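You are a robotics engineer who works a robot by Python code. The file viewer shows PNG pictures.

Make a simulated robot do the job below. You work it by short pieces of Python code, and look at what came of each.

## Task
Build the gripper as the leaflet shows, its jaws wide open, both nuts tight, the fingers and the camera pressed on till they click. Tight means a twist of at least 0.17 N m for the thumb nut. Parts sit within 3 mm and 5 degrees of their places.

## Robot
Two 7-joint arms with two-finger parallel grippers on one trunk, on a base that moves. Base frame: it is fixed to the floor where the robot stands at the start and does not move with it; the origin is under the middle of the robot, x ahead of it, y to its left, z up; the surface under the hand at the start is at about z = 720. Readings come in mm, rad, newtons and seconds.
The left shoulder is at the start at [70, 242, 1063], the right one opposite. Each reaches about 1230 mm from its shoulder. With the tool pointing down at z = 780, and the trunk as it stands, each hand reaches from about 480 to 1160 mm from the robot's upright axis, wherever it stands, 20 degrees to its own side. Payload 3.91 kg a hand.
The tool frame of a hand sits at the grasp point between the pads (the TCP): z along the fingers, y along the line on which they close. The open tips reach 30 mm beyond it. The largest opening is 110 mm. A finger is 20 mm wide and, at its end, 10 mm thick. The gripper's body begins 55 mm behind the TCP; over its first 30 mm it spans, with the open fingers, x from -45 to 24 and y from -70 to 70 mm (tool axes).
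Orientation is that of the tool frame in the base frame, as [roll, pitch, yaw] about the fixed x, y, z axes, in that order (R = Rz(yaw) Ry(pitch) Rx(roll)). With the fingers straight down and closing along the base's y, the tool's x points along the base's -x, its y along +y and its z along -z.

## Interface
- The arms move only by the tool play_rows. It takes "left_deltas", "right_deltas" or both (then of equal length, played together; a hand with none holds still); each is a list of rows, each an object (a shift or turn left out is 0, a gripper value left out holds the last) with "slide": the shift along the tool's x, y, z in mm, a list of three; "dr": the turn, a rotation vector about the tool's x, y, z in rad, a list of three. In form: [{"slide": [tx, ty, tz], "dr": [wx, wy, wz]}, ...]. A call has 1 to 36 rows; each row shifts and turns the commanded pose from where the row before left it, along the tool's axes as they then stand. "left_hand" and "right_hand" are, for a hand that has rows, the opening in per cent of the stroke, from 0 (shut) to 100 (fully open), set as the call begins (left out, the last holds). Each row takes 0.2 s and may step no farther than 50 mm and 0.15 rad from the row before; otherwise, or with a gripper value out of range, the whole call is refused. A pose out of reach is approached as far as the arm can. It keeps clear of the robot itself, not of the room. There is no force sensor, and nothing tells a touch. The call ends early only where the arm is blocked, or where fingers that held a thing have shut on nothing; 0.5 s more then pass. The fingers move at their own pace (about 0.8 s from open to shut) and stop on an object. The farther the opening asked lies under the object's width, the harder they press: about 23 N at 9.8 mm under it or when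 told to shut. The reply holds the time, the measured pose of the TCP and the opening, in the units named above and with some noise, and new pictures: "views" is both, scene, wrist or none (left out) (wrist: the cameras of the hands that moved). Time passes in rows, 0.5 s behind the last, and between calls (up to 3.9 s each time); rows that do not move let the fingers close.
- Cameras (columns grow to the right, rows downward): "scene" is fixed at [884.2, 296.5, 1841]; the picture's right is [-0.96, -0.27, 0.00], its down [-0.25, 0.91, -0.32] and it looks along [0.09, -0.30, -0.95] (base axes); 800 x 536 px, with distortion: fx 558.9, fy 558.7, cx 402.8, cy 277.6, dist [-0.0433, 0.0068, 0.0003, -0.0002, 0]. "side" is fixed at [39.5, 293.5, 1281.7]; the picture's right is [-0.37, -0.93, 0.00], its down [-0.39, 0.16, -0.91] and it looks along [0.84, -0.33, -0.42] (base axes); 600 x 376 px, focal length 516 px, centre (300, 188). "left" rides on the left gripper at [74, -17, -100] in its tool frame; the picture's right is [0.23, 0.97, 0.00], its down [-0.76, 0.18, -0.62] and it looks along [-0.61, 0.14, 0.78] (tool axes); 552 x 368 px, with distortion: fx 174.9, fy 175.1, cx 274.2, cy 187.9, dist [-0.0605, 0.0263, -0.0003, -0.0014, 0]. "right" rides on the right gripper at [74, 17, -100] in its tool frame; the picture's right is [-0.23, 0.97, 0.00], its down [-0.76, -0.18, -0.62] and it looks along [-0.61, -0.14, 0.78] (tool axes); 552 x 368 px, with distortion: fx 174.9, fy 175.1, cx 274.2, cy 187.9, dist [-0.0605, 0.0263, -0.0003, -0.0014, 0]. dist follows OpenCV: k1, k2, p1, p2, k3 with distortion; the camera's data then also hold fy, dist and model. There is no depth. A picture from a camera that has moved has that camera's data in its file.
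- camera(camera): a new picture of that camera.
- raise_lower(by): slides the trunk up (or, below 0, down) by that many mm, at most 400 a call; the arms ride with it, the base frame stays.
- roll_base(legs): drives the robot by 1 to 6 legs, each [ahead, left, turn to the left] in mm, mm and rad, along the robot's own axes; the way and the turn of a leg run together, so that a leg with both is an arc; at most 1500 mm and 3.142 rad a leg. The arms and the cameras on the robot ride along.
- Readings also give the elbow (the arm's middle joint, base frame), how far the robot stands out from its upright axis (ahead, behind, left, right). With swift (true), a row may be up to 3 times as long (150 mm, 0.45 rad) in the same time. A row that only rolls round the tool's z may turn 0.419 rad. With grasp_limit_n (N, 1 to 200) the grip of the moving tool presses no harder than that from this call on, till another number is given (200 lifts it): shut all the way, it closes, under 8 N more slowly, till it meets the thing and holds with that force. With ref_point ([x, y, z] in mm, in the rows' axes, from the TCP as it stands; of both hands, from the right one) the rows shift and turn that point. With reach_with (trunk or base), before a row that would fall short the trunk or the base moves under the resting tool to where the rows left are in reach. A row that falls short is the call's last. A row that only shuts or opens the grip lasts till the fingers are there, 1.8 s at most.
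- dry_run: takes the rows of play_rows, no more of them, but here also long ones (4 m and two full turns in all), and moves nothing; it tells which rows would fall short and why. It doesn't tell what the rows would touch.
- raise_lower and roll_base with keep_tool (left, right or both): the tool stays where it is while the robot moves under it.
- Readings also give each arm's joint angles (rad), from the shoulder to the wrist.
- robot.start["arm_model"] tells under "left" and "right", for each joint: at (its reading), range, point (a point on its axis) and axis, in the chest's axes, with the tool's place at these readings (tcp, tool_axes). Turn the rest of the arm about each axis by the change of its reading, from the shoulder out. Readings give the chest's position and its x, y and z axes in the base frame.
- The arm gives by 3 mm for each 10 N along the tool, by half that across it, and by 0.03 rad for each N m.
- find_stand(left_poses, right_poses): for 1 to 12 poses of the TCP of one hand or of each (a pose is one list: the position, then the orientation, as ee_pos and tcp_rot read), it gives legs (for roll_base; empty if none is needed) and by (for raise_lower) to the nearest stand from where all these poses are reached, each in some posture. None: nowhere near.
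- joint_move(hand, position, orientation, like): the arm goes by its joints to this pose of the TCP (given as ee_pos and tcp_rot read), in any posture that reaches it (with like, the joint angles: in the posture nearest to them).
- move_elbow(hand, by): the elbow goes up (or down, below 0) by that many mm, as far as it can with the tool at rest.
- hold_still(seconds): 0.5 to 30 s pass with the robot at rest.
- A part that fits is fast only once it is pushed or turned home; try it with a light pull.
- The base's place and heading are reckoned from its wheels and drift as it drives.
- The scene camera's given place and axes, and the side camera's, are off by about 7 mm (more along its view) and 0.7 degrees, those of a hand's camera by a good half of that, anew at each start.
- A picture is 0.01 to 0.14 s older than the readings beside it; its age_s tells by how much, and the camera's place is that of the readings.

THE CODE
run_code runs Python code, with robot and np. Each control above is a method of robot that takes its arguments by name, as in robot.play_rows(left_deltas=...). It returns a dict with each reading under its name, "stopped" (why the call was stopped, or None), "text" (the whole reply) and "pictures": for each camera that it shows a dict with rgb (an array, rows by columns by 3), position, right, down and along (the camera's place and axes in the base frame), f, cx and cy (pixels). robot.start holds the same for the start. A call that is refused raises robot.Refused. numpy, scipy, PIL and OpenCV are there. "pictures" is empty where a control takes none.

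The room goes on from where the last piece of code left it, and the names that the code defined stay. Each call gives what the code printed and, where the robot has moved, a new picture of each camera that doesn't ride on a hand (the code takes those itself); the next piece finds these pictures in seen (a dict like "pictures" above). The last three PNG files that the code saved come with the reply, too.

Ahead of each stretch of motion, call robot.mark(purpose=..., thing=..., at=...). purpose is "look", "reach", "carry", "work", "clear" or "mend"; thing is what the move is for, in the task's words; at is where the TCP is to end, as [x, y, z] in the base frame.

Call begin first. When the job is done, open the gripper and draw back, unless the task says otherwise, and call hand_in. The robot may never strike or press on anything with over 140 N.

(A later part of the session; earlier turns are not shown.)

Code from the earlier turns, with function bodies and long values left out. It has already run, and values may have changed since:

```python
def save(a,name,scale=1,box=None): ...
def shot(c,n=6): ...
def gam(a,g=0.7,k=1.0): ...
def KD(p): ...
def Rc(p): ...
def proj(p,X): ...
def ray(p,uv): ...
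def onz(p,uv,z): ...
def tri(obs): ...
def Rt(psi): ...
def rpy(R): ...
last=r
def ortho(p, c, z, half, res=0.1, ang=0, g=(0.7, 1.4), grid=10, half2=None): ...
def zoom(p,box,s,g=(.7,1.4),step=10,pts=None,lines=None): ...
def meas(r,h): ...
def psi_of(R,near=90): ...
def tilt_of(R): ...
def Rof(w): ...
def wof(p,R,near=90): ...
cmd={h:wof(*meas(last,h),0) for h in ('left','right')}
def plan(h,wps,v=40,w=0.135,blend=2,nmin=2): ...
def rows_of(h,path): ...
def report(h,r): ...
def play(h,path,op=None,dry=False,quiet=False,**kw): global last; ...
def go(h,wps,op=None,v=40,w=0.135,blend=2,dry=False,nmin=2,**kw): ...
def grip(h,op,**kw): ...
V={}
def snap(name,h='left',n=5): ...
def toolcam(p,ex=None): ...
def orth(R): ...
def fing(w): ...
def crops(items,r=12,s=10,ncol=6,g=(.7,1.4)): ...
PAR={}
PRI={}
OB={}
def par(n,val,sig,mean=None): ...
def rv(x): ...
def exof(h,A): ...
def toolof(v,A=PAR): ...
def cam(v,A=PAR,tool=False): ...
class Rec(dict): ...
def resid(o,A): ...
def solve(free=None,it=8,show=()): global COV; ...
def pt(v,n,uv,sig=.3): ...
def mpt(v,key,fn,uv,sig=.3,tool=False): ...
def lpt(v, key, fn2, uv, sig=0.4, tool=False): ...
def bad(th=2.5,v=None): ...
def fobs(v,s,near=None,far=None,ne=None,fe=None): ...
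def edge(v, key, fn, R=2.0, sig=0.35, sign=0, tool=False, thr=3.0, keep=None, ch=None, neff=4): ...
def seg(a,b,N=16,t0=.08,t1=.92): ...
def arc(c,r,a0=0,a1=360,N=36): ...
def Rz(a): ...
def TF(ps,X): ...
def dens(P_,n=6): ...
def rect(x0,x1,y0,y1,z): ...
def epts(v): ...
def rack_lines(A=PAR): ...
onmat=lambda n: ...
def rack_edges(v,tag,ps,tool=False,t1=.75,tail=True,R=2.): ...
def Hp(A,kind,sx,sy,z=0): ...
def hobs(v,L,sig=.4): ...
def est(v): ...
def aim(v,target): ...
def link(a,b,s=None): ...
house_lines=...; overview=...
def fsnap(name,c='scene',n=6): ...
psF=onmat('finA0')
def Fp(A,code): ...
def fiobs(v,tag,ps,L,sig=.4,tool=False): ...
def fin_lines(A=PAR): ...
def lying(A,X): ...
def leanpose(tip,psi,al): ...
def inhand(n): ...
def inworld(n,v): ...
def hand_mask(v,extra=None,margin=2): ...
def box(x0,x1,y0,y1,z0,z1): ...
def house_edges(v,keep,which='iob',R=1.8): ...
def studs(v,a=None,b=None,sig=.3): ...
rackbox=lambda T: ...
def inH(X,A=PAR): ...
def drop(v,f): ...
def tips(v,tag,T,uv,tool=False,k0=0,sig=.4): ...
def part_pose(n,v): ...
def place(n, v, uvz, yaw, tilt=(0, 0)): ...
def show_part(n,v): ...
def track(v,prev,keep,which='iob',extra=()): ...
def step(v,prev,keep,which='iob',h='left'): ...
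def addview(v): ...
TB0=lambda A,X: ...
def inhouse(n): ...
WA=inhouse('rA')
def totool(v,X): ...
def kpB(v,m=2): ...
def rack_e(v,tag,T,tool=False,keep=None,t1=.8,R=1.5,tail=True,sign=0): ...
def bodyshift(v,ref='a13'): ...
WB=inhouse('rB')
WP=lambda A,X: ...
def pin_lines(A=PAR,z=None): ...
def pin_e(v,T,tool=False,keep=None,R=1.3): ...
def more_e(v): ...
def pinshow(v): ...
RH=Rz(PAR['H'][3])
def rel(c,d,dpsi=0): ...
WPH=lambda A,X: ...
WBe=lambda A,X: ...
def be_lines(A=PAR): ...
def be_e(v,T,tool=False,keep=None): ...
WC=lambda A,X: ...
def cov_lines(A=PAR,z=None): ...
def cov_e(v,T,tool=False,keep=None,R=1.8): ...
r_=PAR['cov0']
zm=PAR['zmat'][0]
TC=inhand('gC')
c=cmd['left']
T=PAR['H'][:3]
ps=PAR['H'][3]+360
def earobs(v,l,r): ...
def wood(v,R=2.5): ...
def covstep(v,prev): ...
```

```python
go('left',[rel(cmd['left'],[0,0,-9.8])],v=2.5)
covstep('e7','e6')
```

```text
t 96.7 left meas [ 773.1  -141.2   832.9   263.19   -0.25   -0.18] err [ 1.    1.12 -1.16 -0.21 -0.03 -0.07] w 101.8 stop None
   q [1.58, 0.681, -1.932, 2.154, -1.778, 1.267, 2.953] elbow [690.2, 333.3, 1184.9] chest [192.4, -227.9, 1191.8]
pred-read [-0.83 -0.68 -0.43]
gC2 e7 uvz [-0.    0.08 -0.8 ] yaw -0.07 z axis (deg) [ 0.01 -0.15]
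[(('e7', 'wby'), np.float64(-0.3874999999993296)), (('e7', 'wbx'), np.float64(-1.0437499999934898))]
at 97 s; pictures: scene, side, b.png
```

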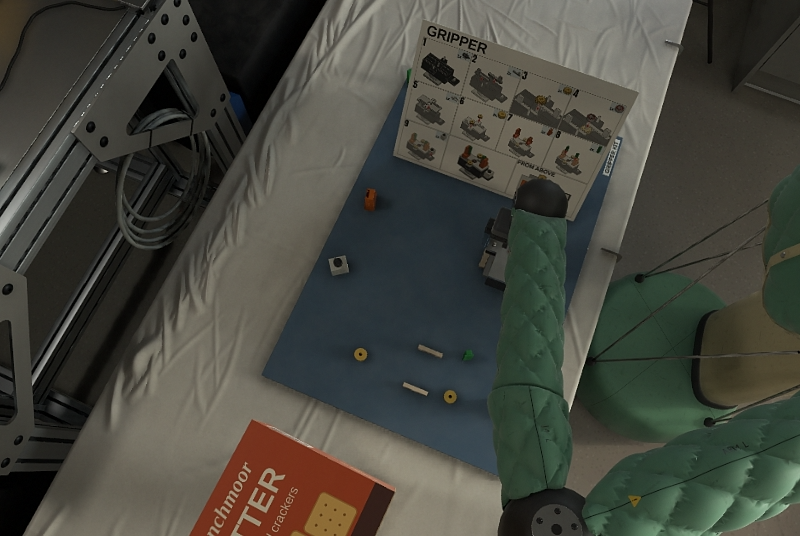

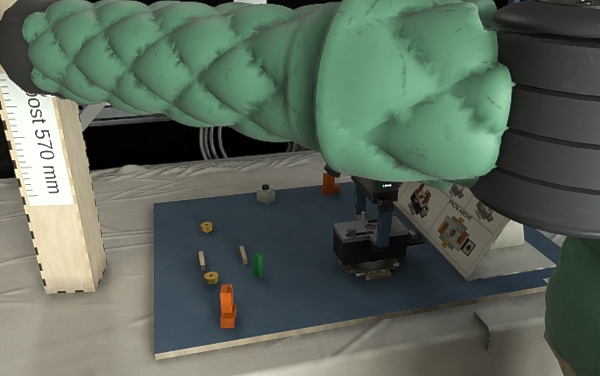

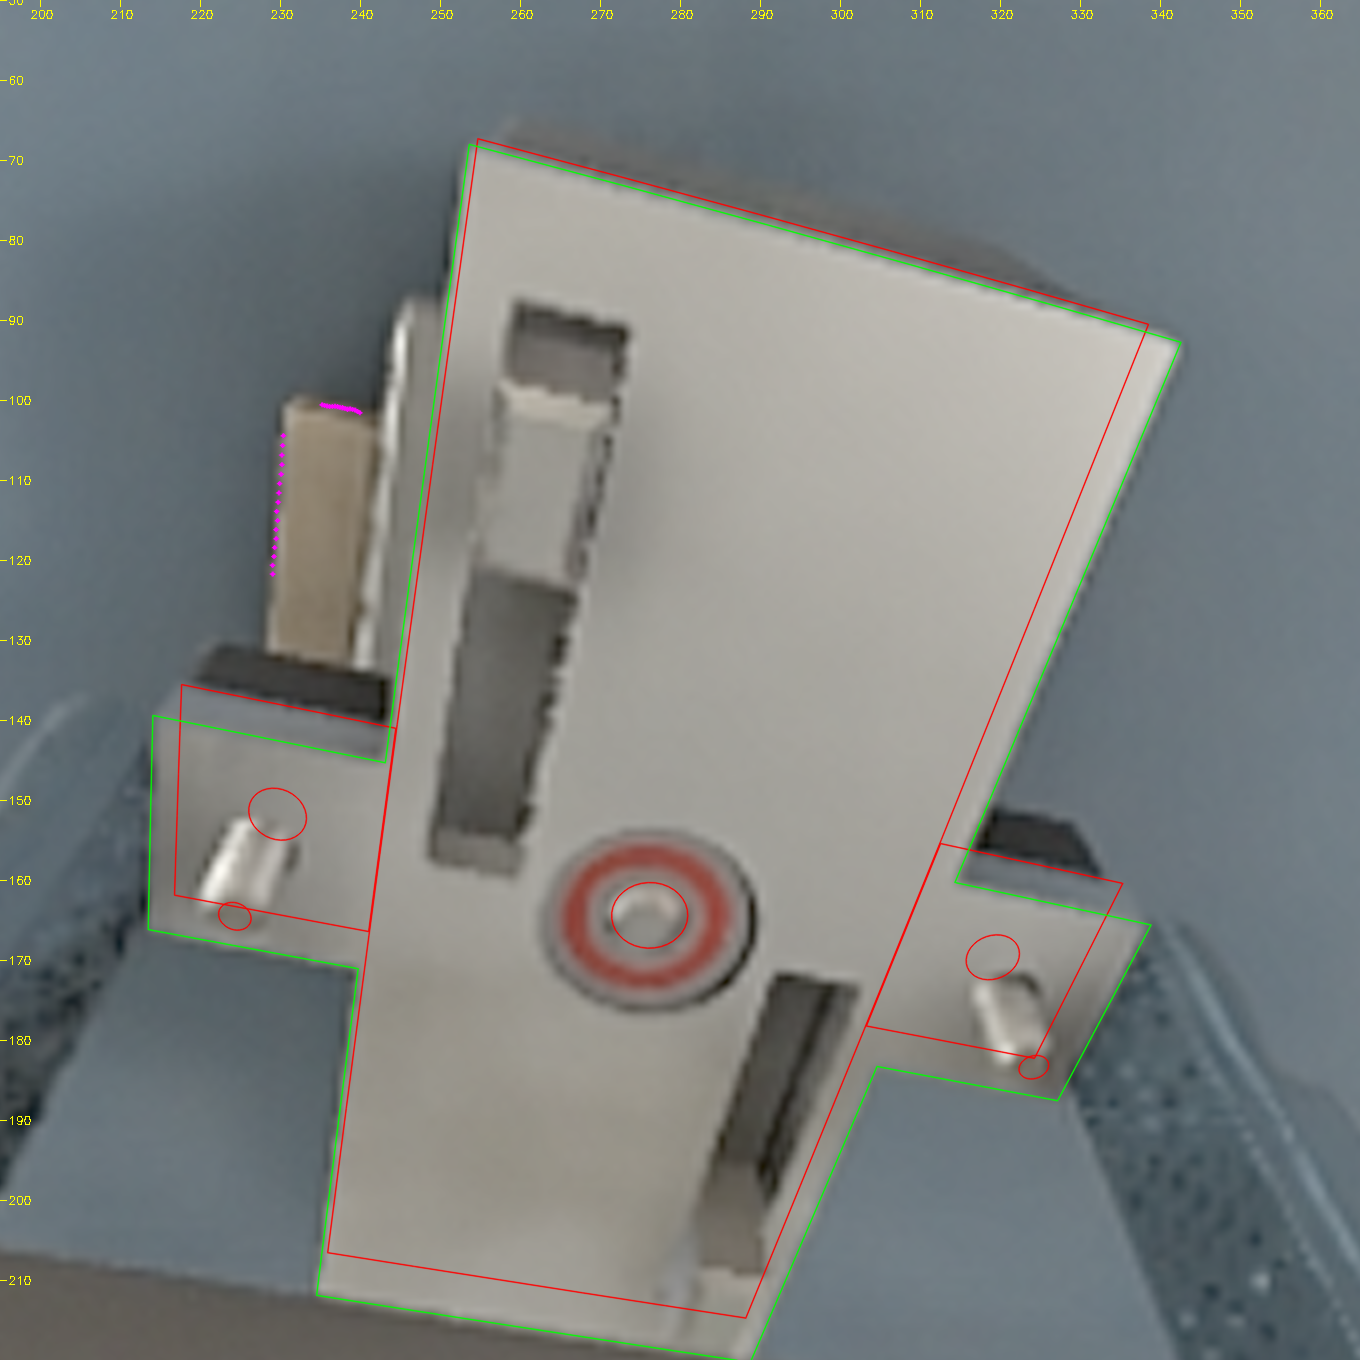

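```python
robot.mark(purpose="clear",thing="cover",at=(cmd['left'][:3]+[0,0,40]).tolist())
grip('left',110); snap('e8'); addview('e8')
par('covH',[0,0,0,0],np.array([.25,.25,.05,.2])); WCH=lambda A,X:TF(A['H'],TF(A['covH'],X))
def postboxes(v): return [totool(v,T(PAR,box(-7,7,-4,4,19,33))) for T in (WA,WB)]+[totool(v,TF(PAR['H'],box(-3,3,s*40-3,s*40+3,9,21))) for s in (1,-1)]
def covtrack(v,prev=None,extra=(),m=2,Rs=(3,1.5)):
    if prev: PAR['v_'+v][:3]=toolof(prev)[0]+V[v]['cmd'][:3]-V[prev]['cmd'][:3]-V[v]['t0']
    for R_ in Rs: cov_e(v,WCH,keep=hand_mask(v,postboxes(v)+list(extra),m),R=R_); solve(free=['v_'+v],it=4)
covtrack('e8','e7'); print(est('e8'))
im=zoom(cam('e8'),(195,50,365,220),6,lines=[WCH(PAR,l) for l in cov_lines()])
c=cmd['left']; X=PAR['p_nutB']; print(X,PAR['p_nutA']); zm=PAR['zmat'][0]
go('left',[[c[0],c[1],866,c[3]]],v=17,blend=1,quiet=True)
robot.mark(purpose="reach",thing="first thumb nut",at=[X[0],X[1],zm+35])
go('left',[[c[0]+10,c[1]+70,880,260],[X[0]-2,X[1]-15,845,252],aim('d1',[X[0],X[1],zm+52,252])],op=38,v=[35,40,20]); snap('f1'); addview('f1')
par('nd',[15,13.5,3.3],np.array([1,1,.5])); par('nB0',X[:2],2); WN=lambda A,X:np.array(X,float)+[A['nB0'][0],A['nB0'][1],A['zmat'][0]]
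OB[('c','nB')]={'raw':lambda A:(A['p_nutB']-WN(A,[0,0,A['nd'][0]]))/.1}
def nut_lines(A=PAR): h,R,r=A['nd']; return [arc([0,0,h],R),arc([0,0,h],r),arc([0,0,0],R)]
NL=[WN(PAR,l) for l in nut_lines()]
save(im,'c.png'); overview('f1'); save(np.hstack([zoom(cam('f1'),(245,125,305,195),12,lines=NL),zoom(cam('a8'),(220,135,255,170),24)]),'b.png')
```

```text
t 97.2 left meas [ 773.   -141.3   832.7   263.19   -0.12   -0.08] err [ 0.9   1.02 -1.36 -0.21  0.09  0.03] w 109.8 stop None
   q [1.58, 0.679, -1.932, 2.154, -1.778, 1.267, 2.953] elbow [687.7, 328.4, 1183.4] chest [192.4, -228.0, 1191.8]
[ 771.74 -142.45  834.08  263.23   -0.14   -0.09]
[819.31 152.61 747.  ] [1008.79  120.41  746.98]
t 101.9 left meas [819.3  154.   782.8  252.14  -0.21   0.09] err [ 0.75  1.57 -0.71  0.27  0.03 -0.17] w 38.1 stop None
   q [1.581, 1.14, -2.025, 2.023, -1.777, 1.166, 2.178] elbow [505.5, 493.7, 1179.4] chest [192.0, -225.6, 1192.7]
at 102 s; pictures: scene, side, c.png, a.png, b.png
```

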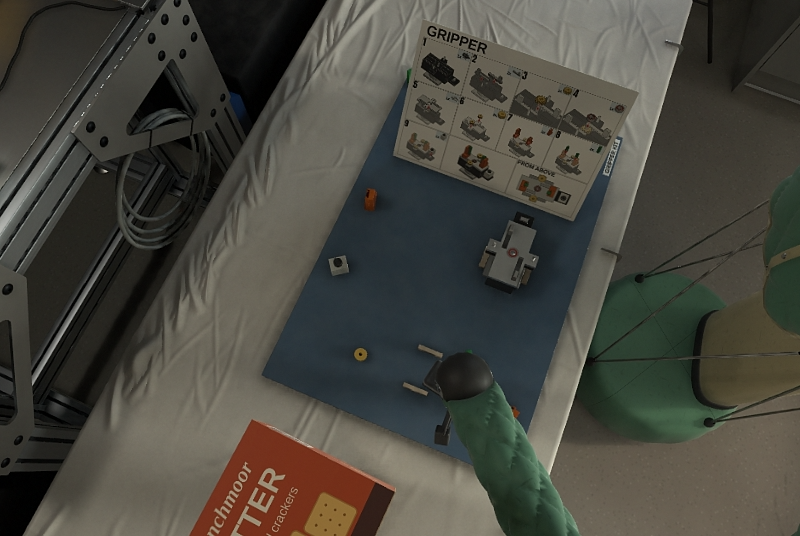

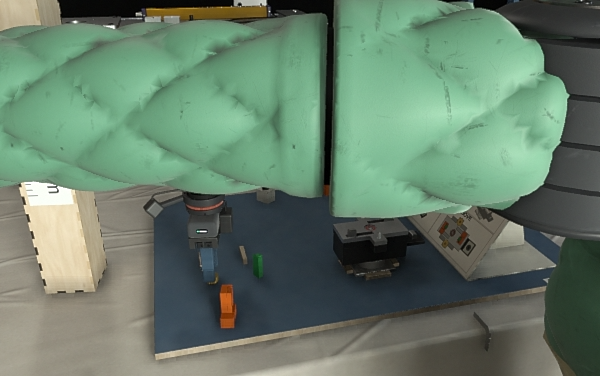

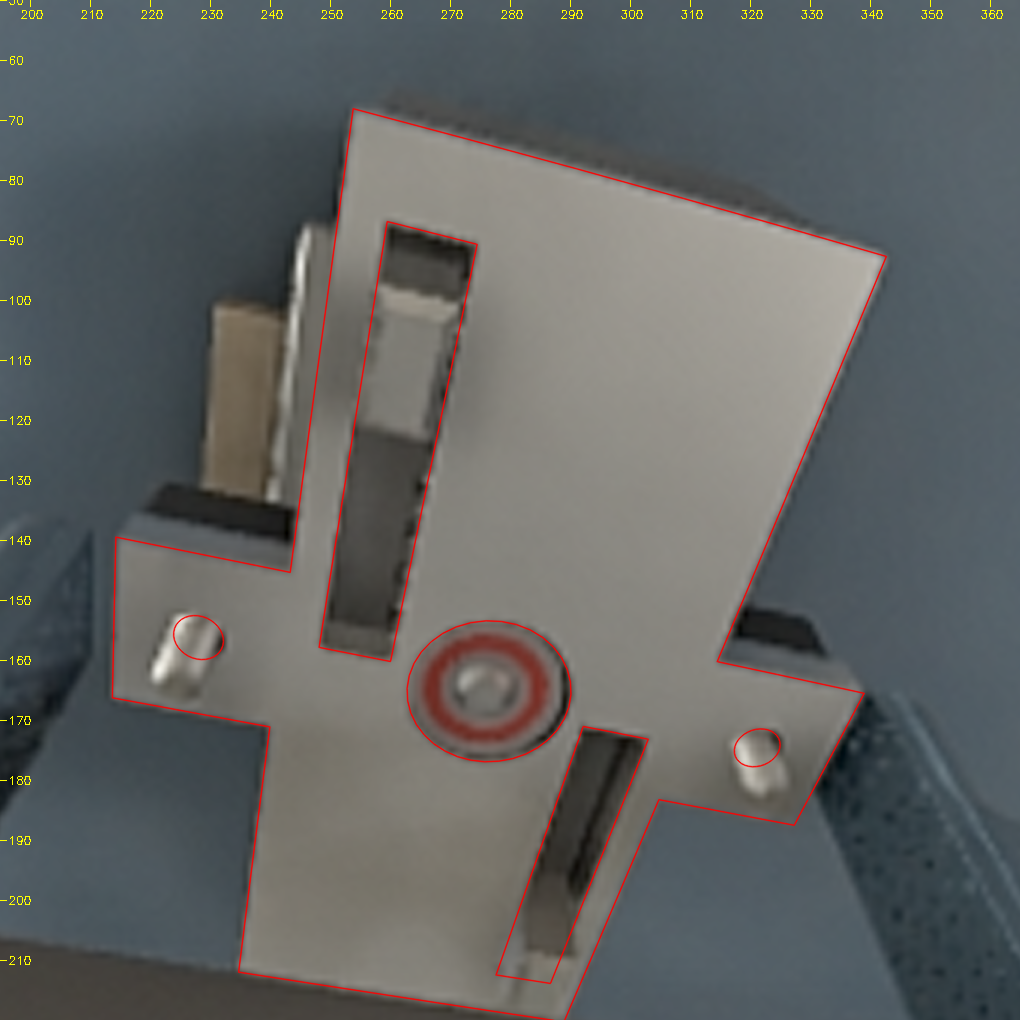

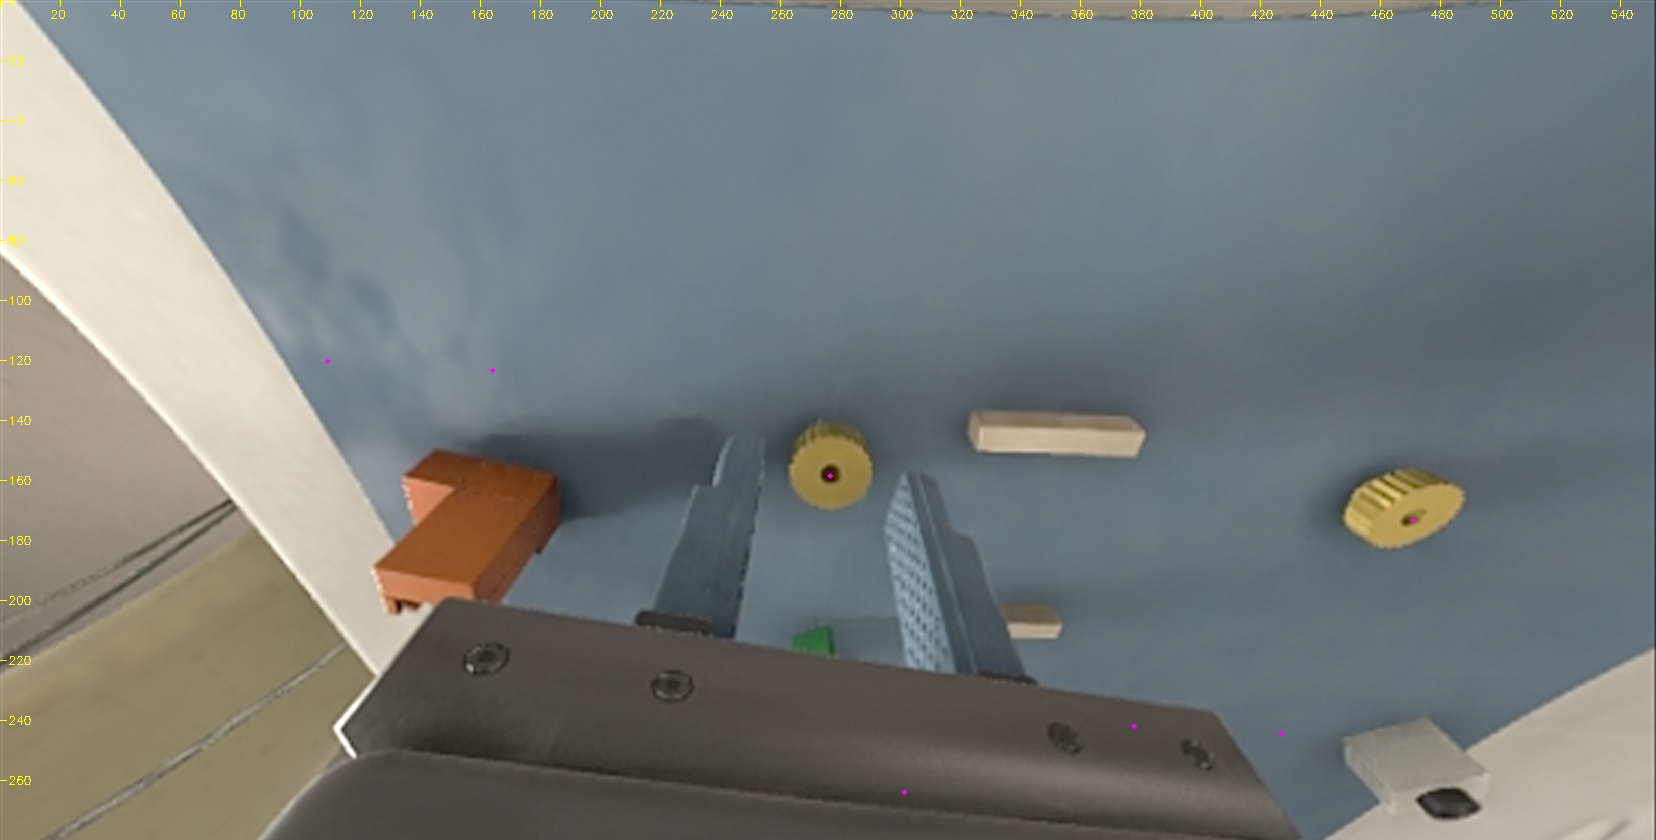

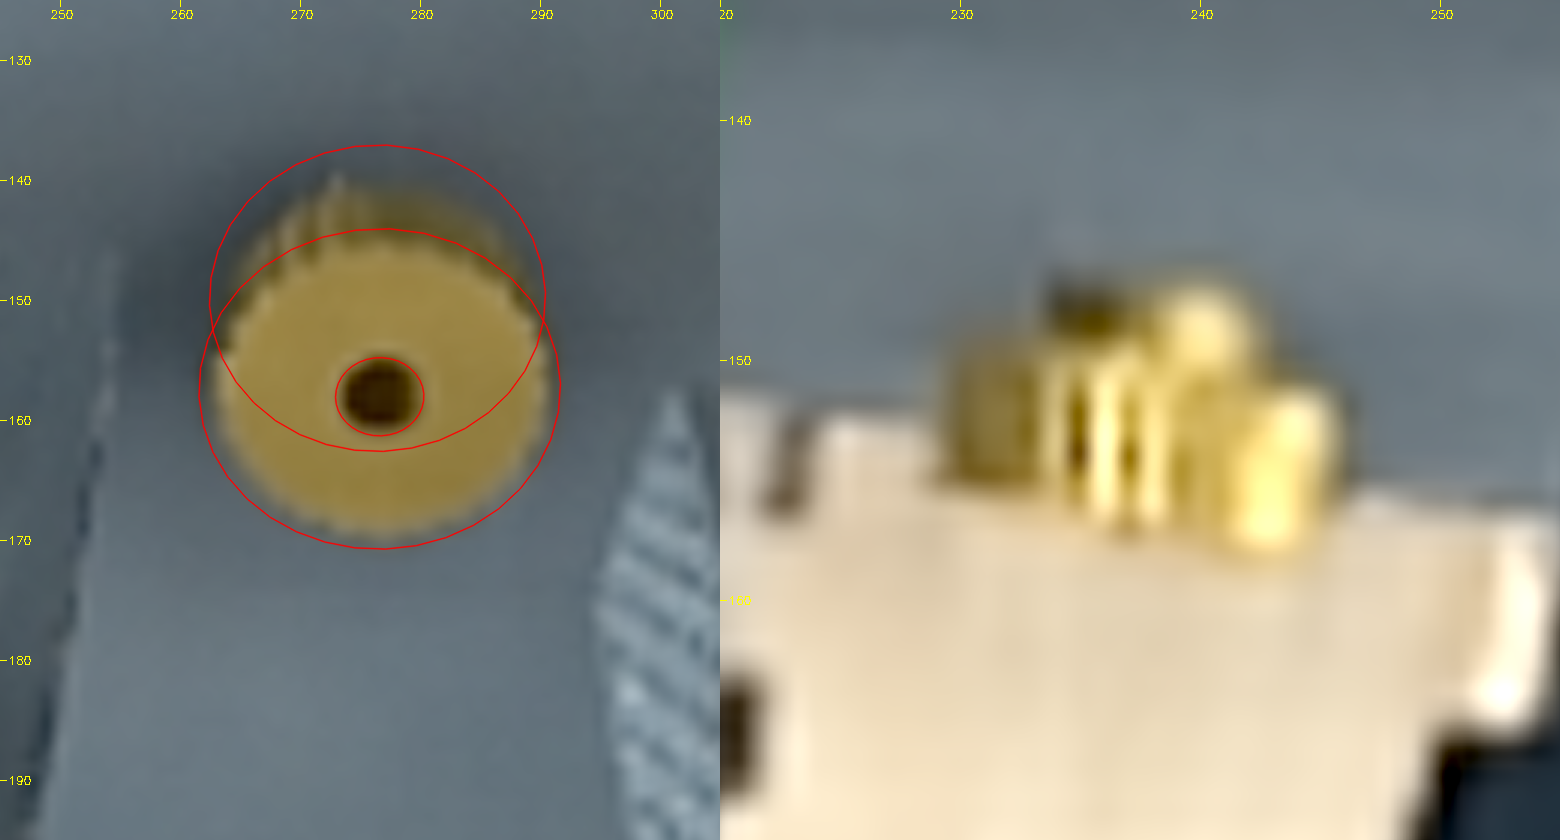

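```python
PAR['nd'][:]=[15.4,12.3,2.9]; PRI['nd'][0][:]=[15,12.3,3]
def nut_e(v,T,tool=False,keep=None,R=1.5):
    edge(v,'nuthole',lambda A:T(A,arc([0,0,A['nd'][0]],A['nd'][2],N=24)),tool=tool,neff=8,keep=keep,R=R,sign=1)
    edge(v,'nutrim',lambda A:T(A,arc([0,0,A['nd'][0]],A['nd'][1],N=60)),tool=tool,neff=10,keep=keep,R=R,sig=.5)
pt('f1','nutA',(469.8,173.3),.5); fiobs('f1','fA',psF,{'++t':(124.3,189),'+-t':(158,195.3),'+f0':(145,149.7)},.5)
for _ in range(2): nut_e('f1',WN); nut_e('a5',WN); solve(free=['v_f1','nB0','p_nutB','nd','p_nutA'])
print(PAR['nd'],PAR['nB0'],est('f1'))
go('left',[aim('f1',[*PAR['nB0'],zm+34,252])],v=8)
grip('left',0); snap('f2'); addview('f2'); link('f1','f2')
par('gN',[0,0,-34,0,0,0],np.array([3,.15,2,.01,.4,.4])); TN=inhand('gN')
OB[('c','gNmat')]={'raw':lambda A:(inworld('gN','f2')(A,[[-6,0,0],[6,0,0]])[:,2]-A['zmat'][0])/.2}
for _ in range(2): nut_e('f2',TN,True,hand_mask('f2',margin=1)); solve(free=['gN','v_f2'])
print(PAR['gN']); c=cmd['left']; T=TF(PAR['H'],[0,-PAR['stud'][0],0])
if 20<last['left_gripper_width']<26:
    robot.mark(purpose="carry",thing="first thumb nut",at=(T+[0,0,46]).tolist())
    wp=[[c[0],c[1]-3,830,252],[c[0]-35,c[1]-110,880,252],[T[0],T[1],880,252],aim('e8',[T[0],T[1],T[2]+34+24,252])]
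    go('left',wp,v=[22,30,28,10]); snap('f3'); addview('f3')
    nutbox=[TN(PAR,np.vstack([arc([0,0,0],13),arc([0,0,15],13)]))]
    covtrack('f3','e8',nutbox,Rs=(3,2,1.5))
    for _ in range(2): nut_e('f3',TN,True,hand_mask('f3',margin=1)); solve(free=['gN','v_f2'])
    print(PAR['gN']); show_part('gN','f3')
    def nutshow(v,n='gN',b=(205,60,385,220),s=7): return zoom(cam(v),b,s,lines=[WCH(PAR,l) for l in cov_lines()]+house_lines()[5:]+[(inworld(n,v)(PAR,l),(0,255,0)) for l in nut_lines()[:2]],pts=epts(v))
    save(nutshow('f3'),'b.png')
```

```text
[15.37 12.26  3.1 ] [819.38 152.8 ] [818.82 153.08 783.26 252.06  -0.13   0.05]
t 103.4 left meas [819.6  151.6  764.4  252.14  -0.21   0.09] err [ 0.49 -0.54 -1.08  0.33 -0.1  -0.12] w 38.1 stop None
   q [1.583, 1.121, -2.059, 2.007, -1.785, 1.133, 2.183] elbow [512.2, 488.0, 1178.2] chest [192.2, -226.9, 1189.7]
t 104.1 left meas [819.6  151.9  764.8  251.51  -0.15   0.09] err [ 0.49 -0.24 -0.68 -0.3  -0.04 -0.12] w 23.9 stop None
   q [1.583, 1.121, -2.059, 2.005, -1.784, 1.133, 2.173] elbow [511.8, 490.7, 1176.6] chest [192.3, -227.0, 1189.7]
[  0.15   0.03 -33.94   0.    -0.07   0.03]
t 108.8 left meas [ 731.1  -136.2   859.5   251.91   -0.21    0.09] err [-1.51  0.94 -1.24 -0.27 -0.13  0.12] w 23.9 stop None
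   q [1.616, 0.707, -1.934, 2.255, -1.768, 1.288, 2.822] elbow [682.2, 343.4, 1197.1] chest [192.3, -228.6, 1191.8]
[  0.14   0.04 -33.9    0.    -0.1    0.01]
gN f3 uvz [  0.48 -40.42  23.27] yaw -11.14 z axis (deg) [-0.18  0.13]
at 109 s; pictures: scene, side, b.png
```

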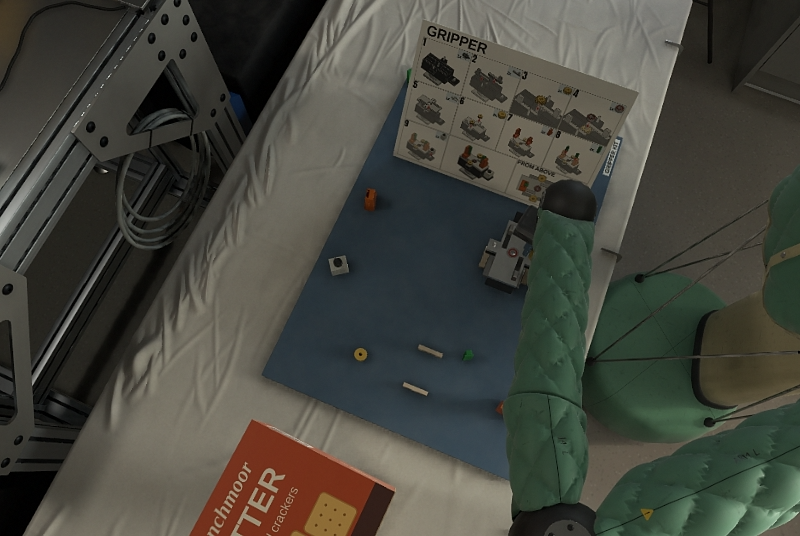

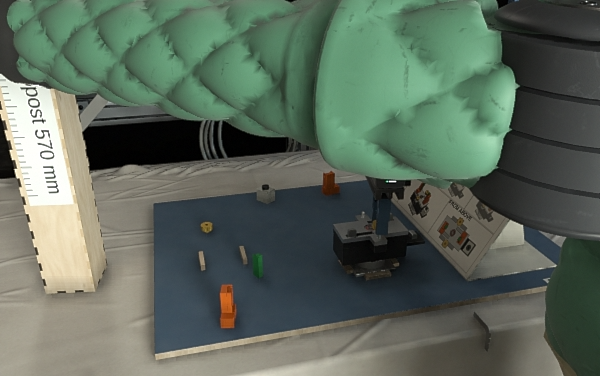

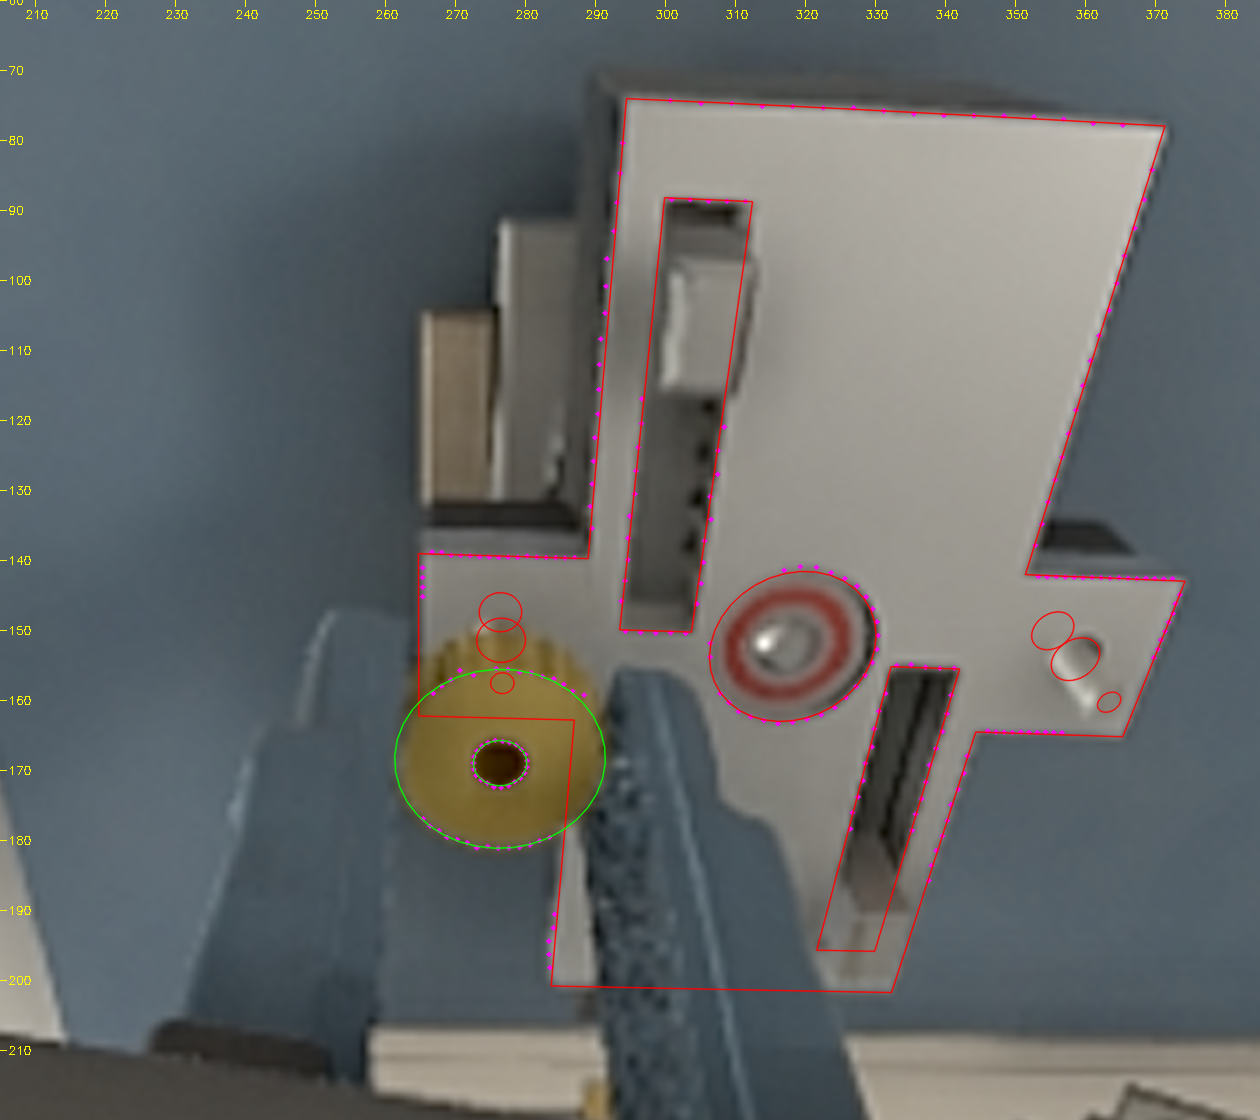

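```python
PAR['covH'][1]=.3; PRI['covH'][0][1]=.3; covtrack('f3',None,nutbox,Rs=(1.5,))
def nstep(v,prev,n='gN',m=2,showit=True):
    snap(v); addview(v); covtrack(v,prev,nutbox,m,Rs=(3,2,1.5))
    print('seen',(toolof(v)[0]-toolof(prev)[0])@RH,'asked',(V[v]['cmd'][:3]-V[prev]['cmd'][:3])@RH,'est-cmd',est(v)-V[v]['cmd']); show_part(n,v)
    if showit: save(nutshow(v,n,(150,50,400,230),6),'b.png')
sy=PAR['stud'][0]
go('left',[place('gN','f3',[0,-sy,22],-11.14),place('gN','f3',[0,-sy,15.5],-11.14)],v=[1.5,2])
nstep('f4','f3')
```

```text
t 110.2 left meas [ 731.8  -135.9   852.7   251.91    0.04   -0.23] err [-1.    0.88 -0.28 -0.27 -0.04 -0.06] w 23.9 stop None
   q [1.606, 0.703, -1.939, 2.253, -1.789, 1.286, 2.827] elbow [683.6, 342.0, 1194.0] chest [192.2, -228.8, 1191.8]
seen [ 0.48 -0.07 -6.55] asked [-0.38  0.14 -7.77] est-cmd [-0.91 -1.15  0.4  -0.23 -0.09 -0.08]
gN f4 uvz [  0.83 -40.02  16.72] yaw -11.14 z axis (deg) [ 0.05 -0.16]
at 110 s; pictures: scene, side, b.png
```

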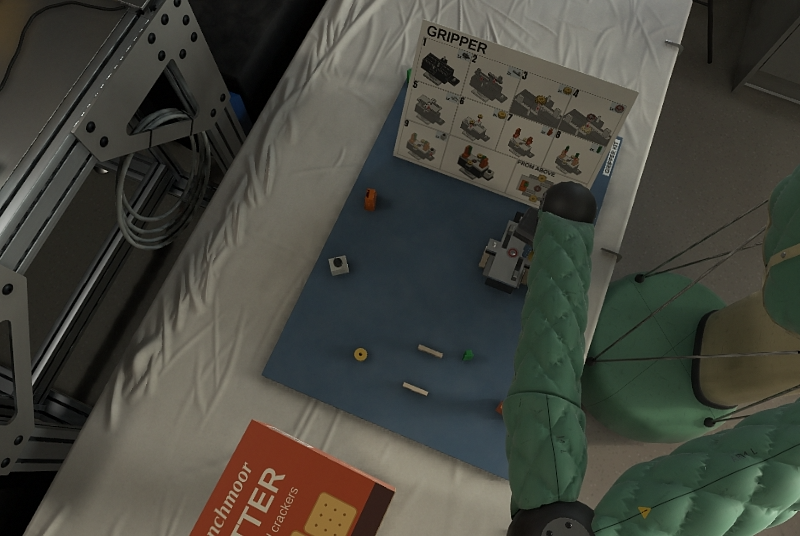

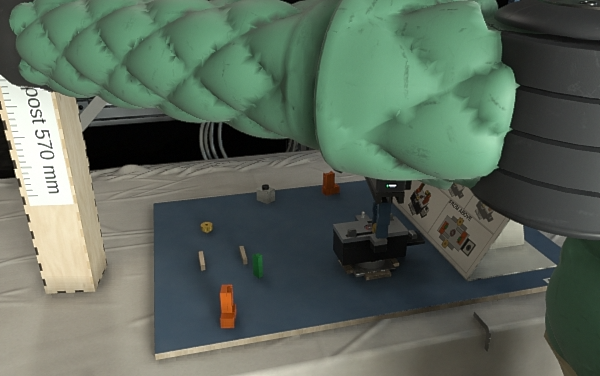

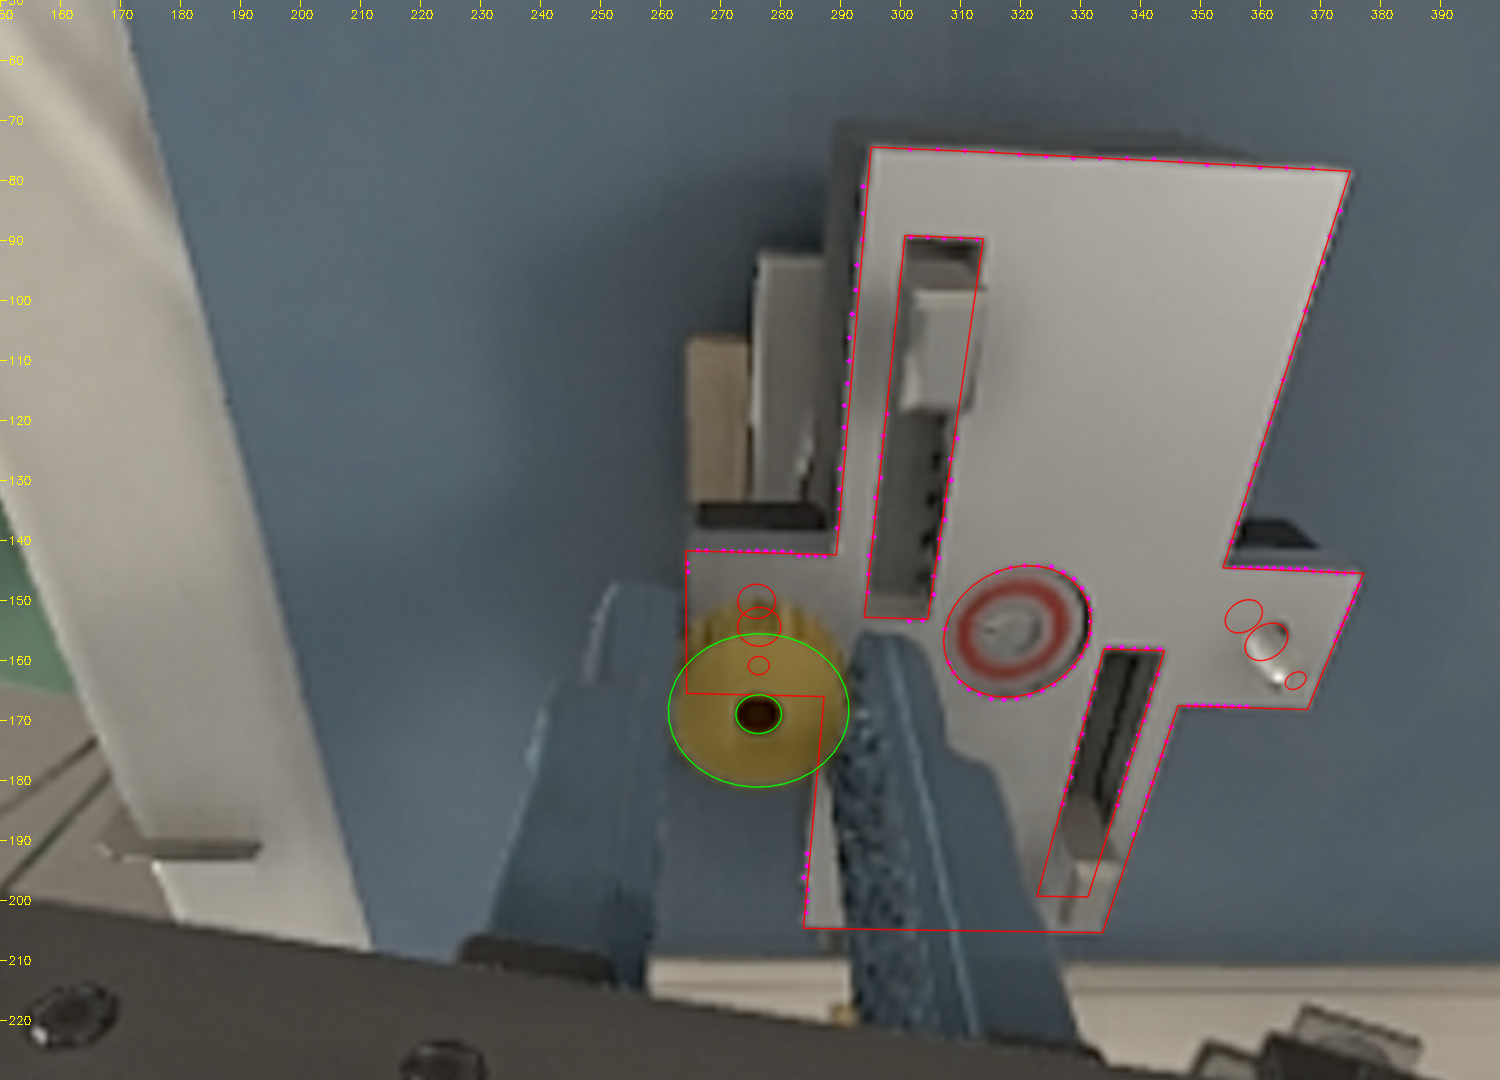

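```python
robot.mark(purpose="work",thing="first thumb nut (screw it down)",at=TF(PAR['H'],[0,-sy,42.5]).tolist())
c=cmd['left'].copy()
play('left',np.array([rel(c,[-.2,0,-1],0),rel(c,[-.3,0,-1.8],-5),rel(c,[-.3,0,-2],-20),rel(c,[-.3,0,-2],-40),rel(c,[-.3,0,-2],-60),rel(c,[-.3,0,-2],-80),rel(c,[-.3,0,-2],-90)]))
nstep('f5','f4')
```

```text
t 112.1 left meas [ 733.5  -136.1   849.    162.01    0.05   -0.14] err [ 0.67  0.38 -1.98 -0.17 -0.03  0.04] w 23.9 stop None
   q [1.695, 0.67, -2.046, 2.25, -1.765, 1.201, 1.272] elbow [689.0, 330.3, 1231.5] chest [191.7, -228.7, 1192.9]
seen [-0.48 -0.02 -2.07] asked [-0.3 -0.  -2. ] est-cmd [-0.91 -0.97  0.33 -0.25 -0.06 -0.01]
gN f5 uvz [  0.2  -40.25  14.65] yaw -101.16 z axis (deg) [ 0.14 -0.21]
at 112 s; pictures: scene, side, b.png
```

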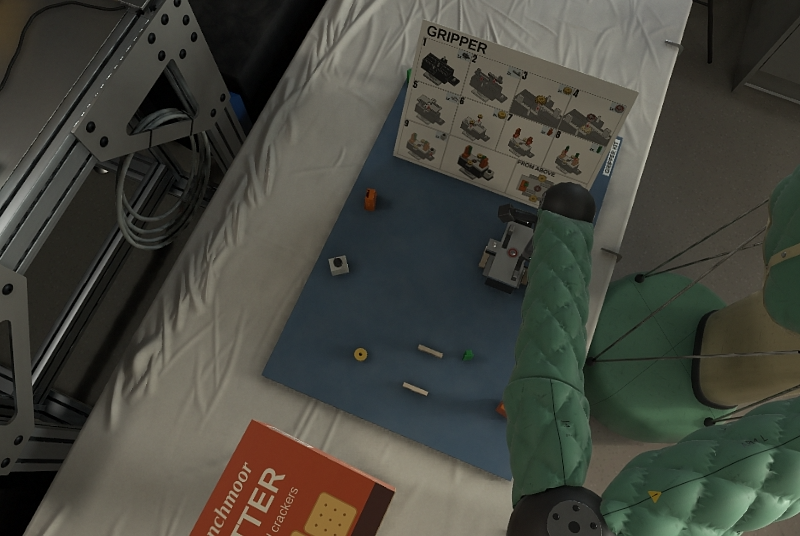

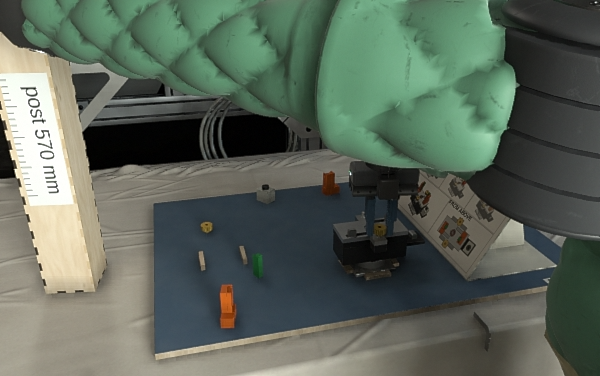

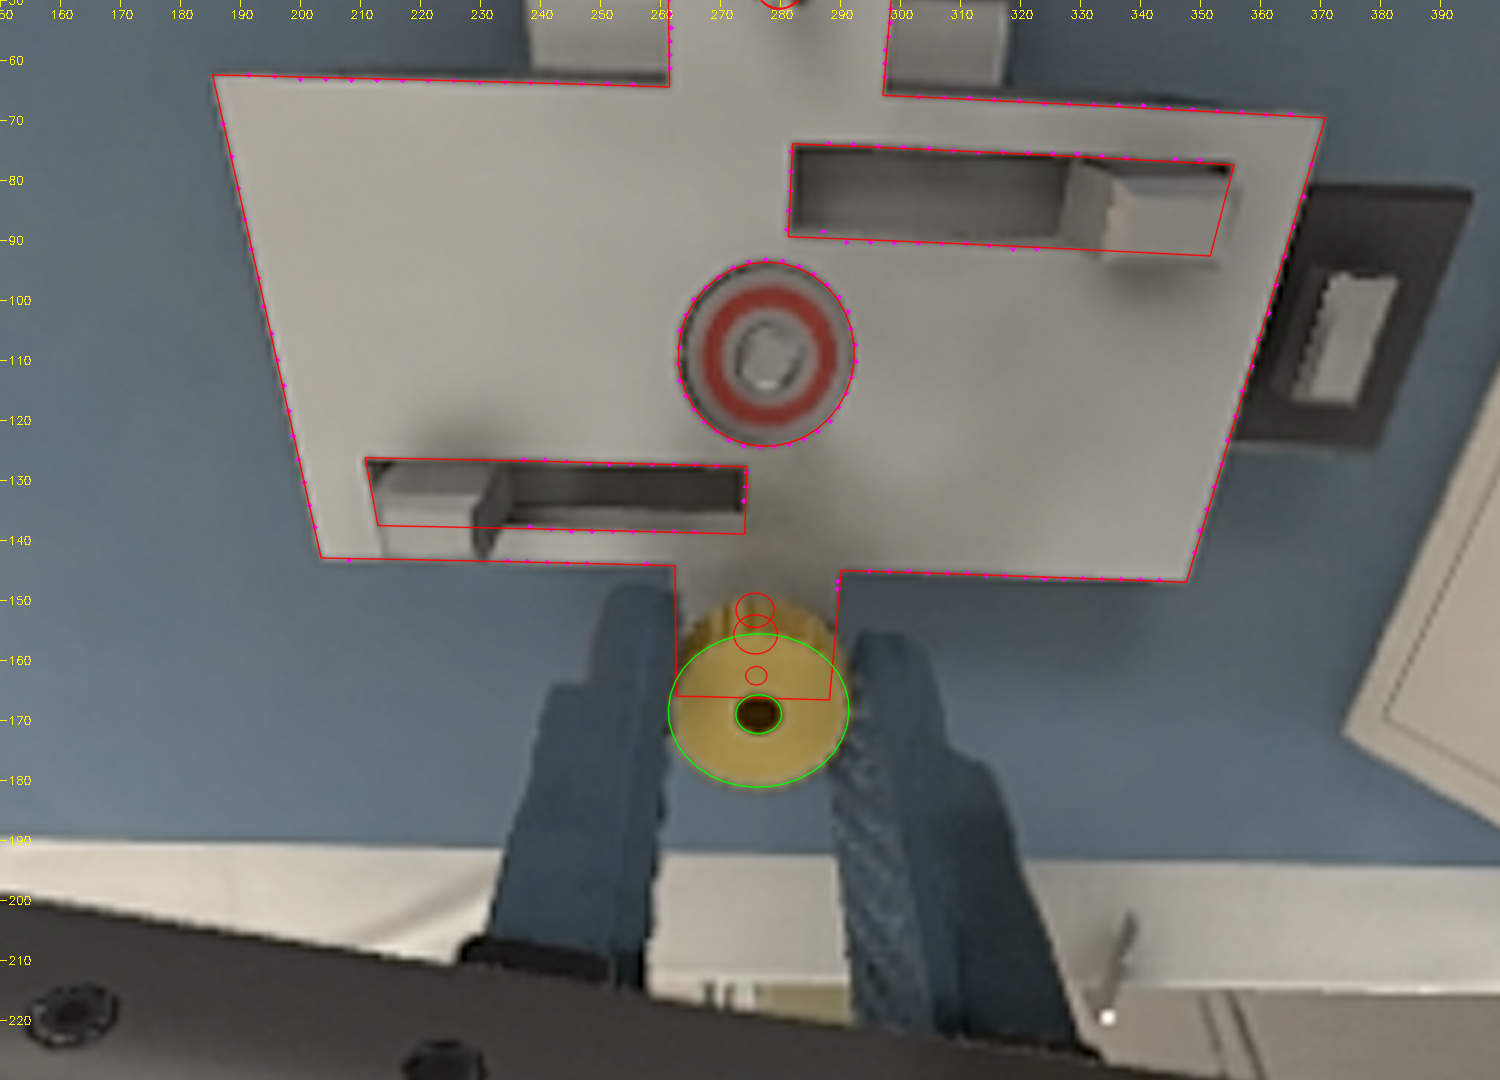

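```python
go('left',[rel(cmd['left'],[0,0,-3])],v=1.5,blend=1)
nstep('f6','f5')
```

```text
t 113.0 left meas [ 731.6  -136.8   846.6   162.12    0.05   -0.14] err [-1.23 -0.32 -1.38 -0.05 -0.03  0.04] w 23.9 stop None
   q [1.689, 0.668, -2.047, 2.248, -1.772, 1.201, 1.278] elbow [692.0, 327.3, 1228.2] chest [191.8, -228.4, 1192.9]
seen [ 0.26 -0.41 -3.38] asked [ 0.  0. -3.] est-cmd [-1.34 -1.17 -0.05  0.01 -0.01 -0.02]
gN f6 uvz [  0.43 -40.65  11.27] yaw -100.90 z axis (deg) [ 0.19 -0.21]
at 113 s; pictures: scene, side, b.png
```

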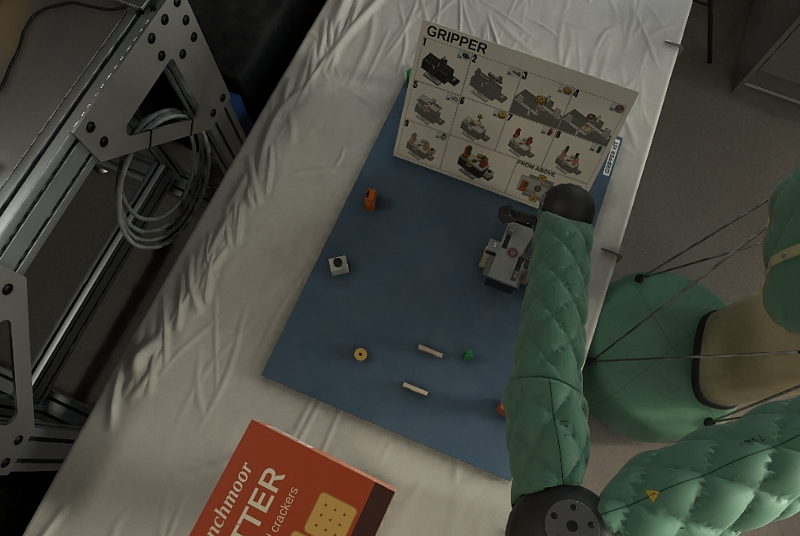

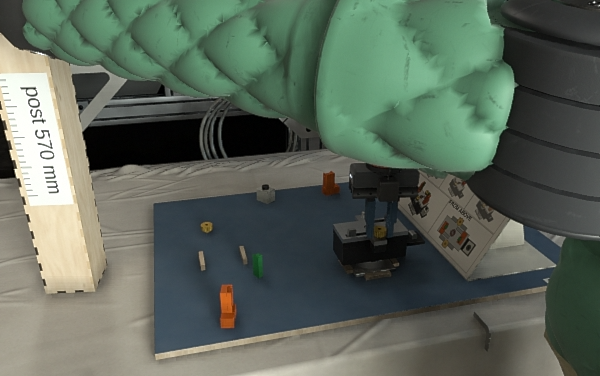

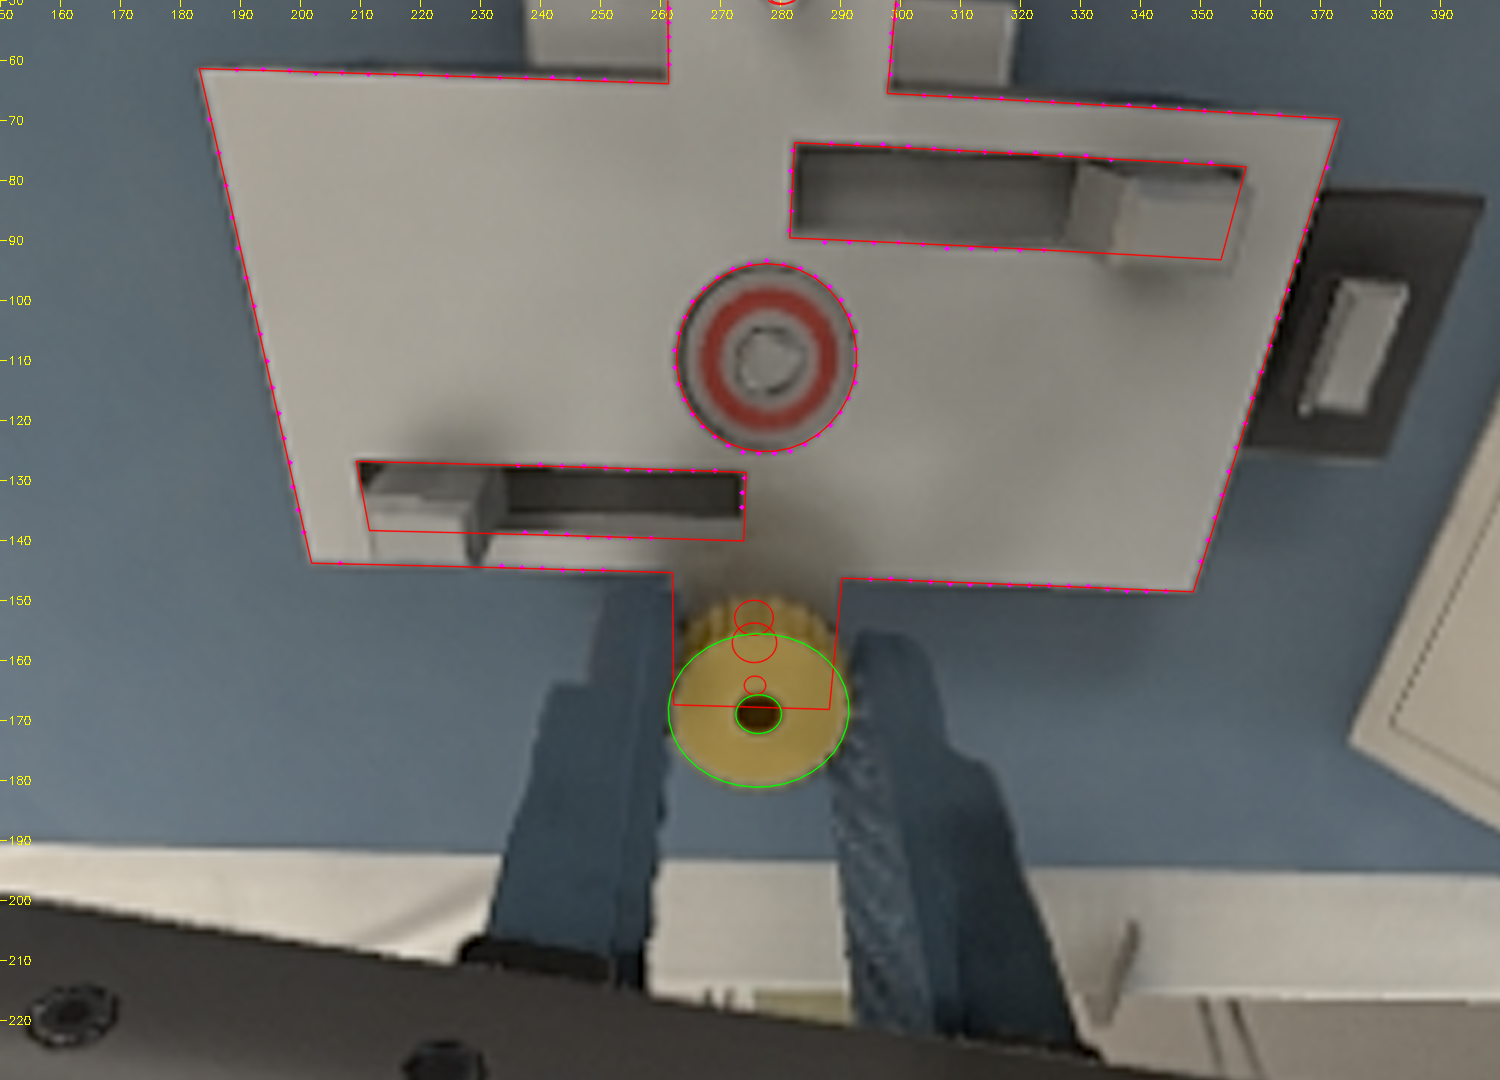

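```python
go('left',[rel(cmd['left'],[0,.3,-2.5])],v=1.5,blend=1)
nstep('f7','f6',showit=False)
```

```text
t 113.7 left meas [ 731.6  -136.8   846.6   162.07    0.02   -0.25] err [-1.53 -0.28  1.12 -0.11 -0.07 -0.07] w 23.9 stop None
   q [1.689, 0.668, -2.047, 2.246, -1.77, 1.201, 1.278] elbow [692.0, 327.3, 1228.2] chest [191.1, -227.8, 1192.6]
seen [-0.02 -0.04 -0.06] asked [-0.   0.3 -2.5] est-cmd [-1.68 -1.11  2.39  0.   -0.02 -0.07]
gN f7 uvz [  0.41 -40.67  11.21] yaw -100.91 z axis (deg) [ 0.19 -0.26]
at 114 s; pictures: scene, side
```

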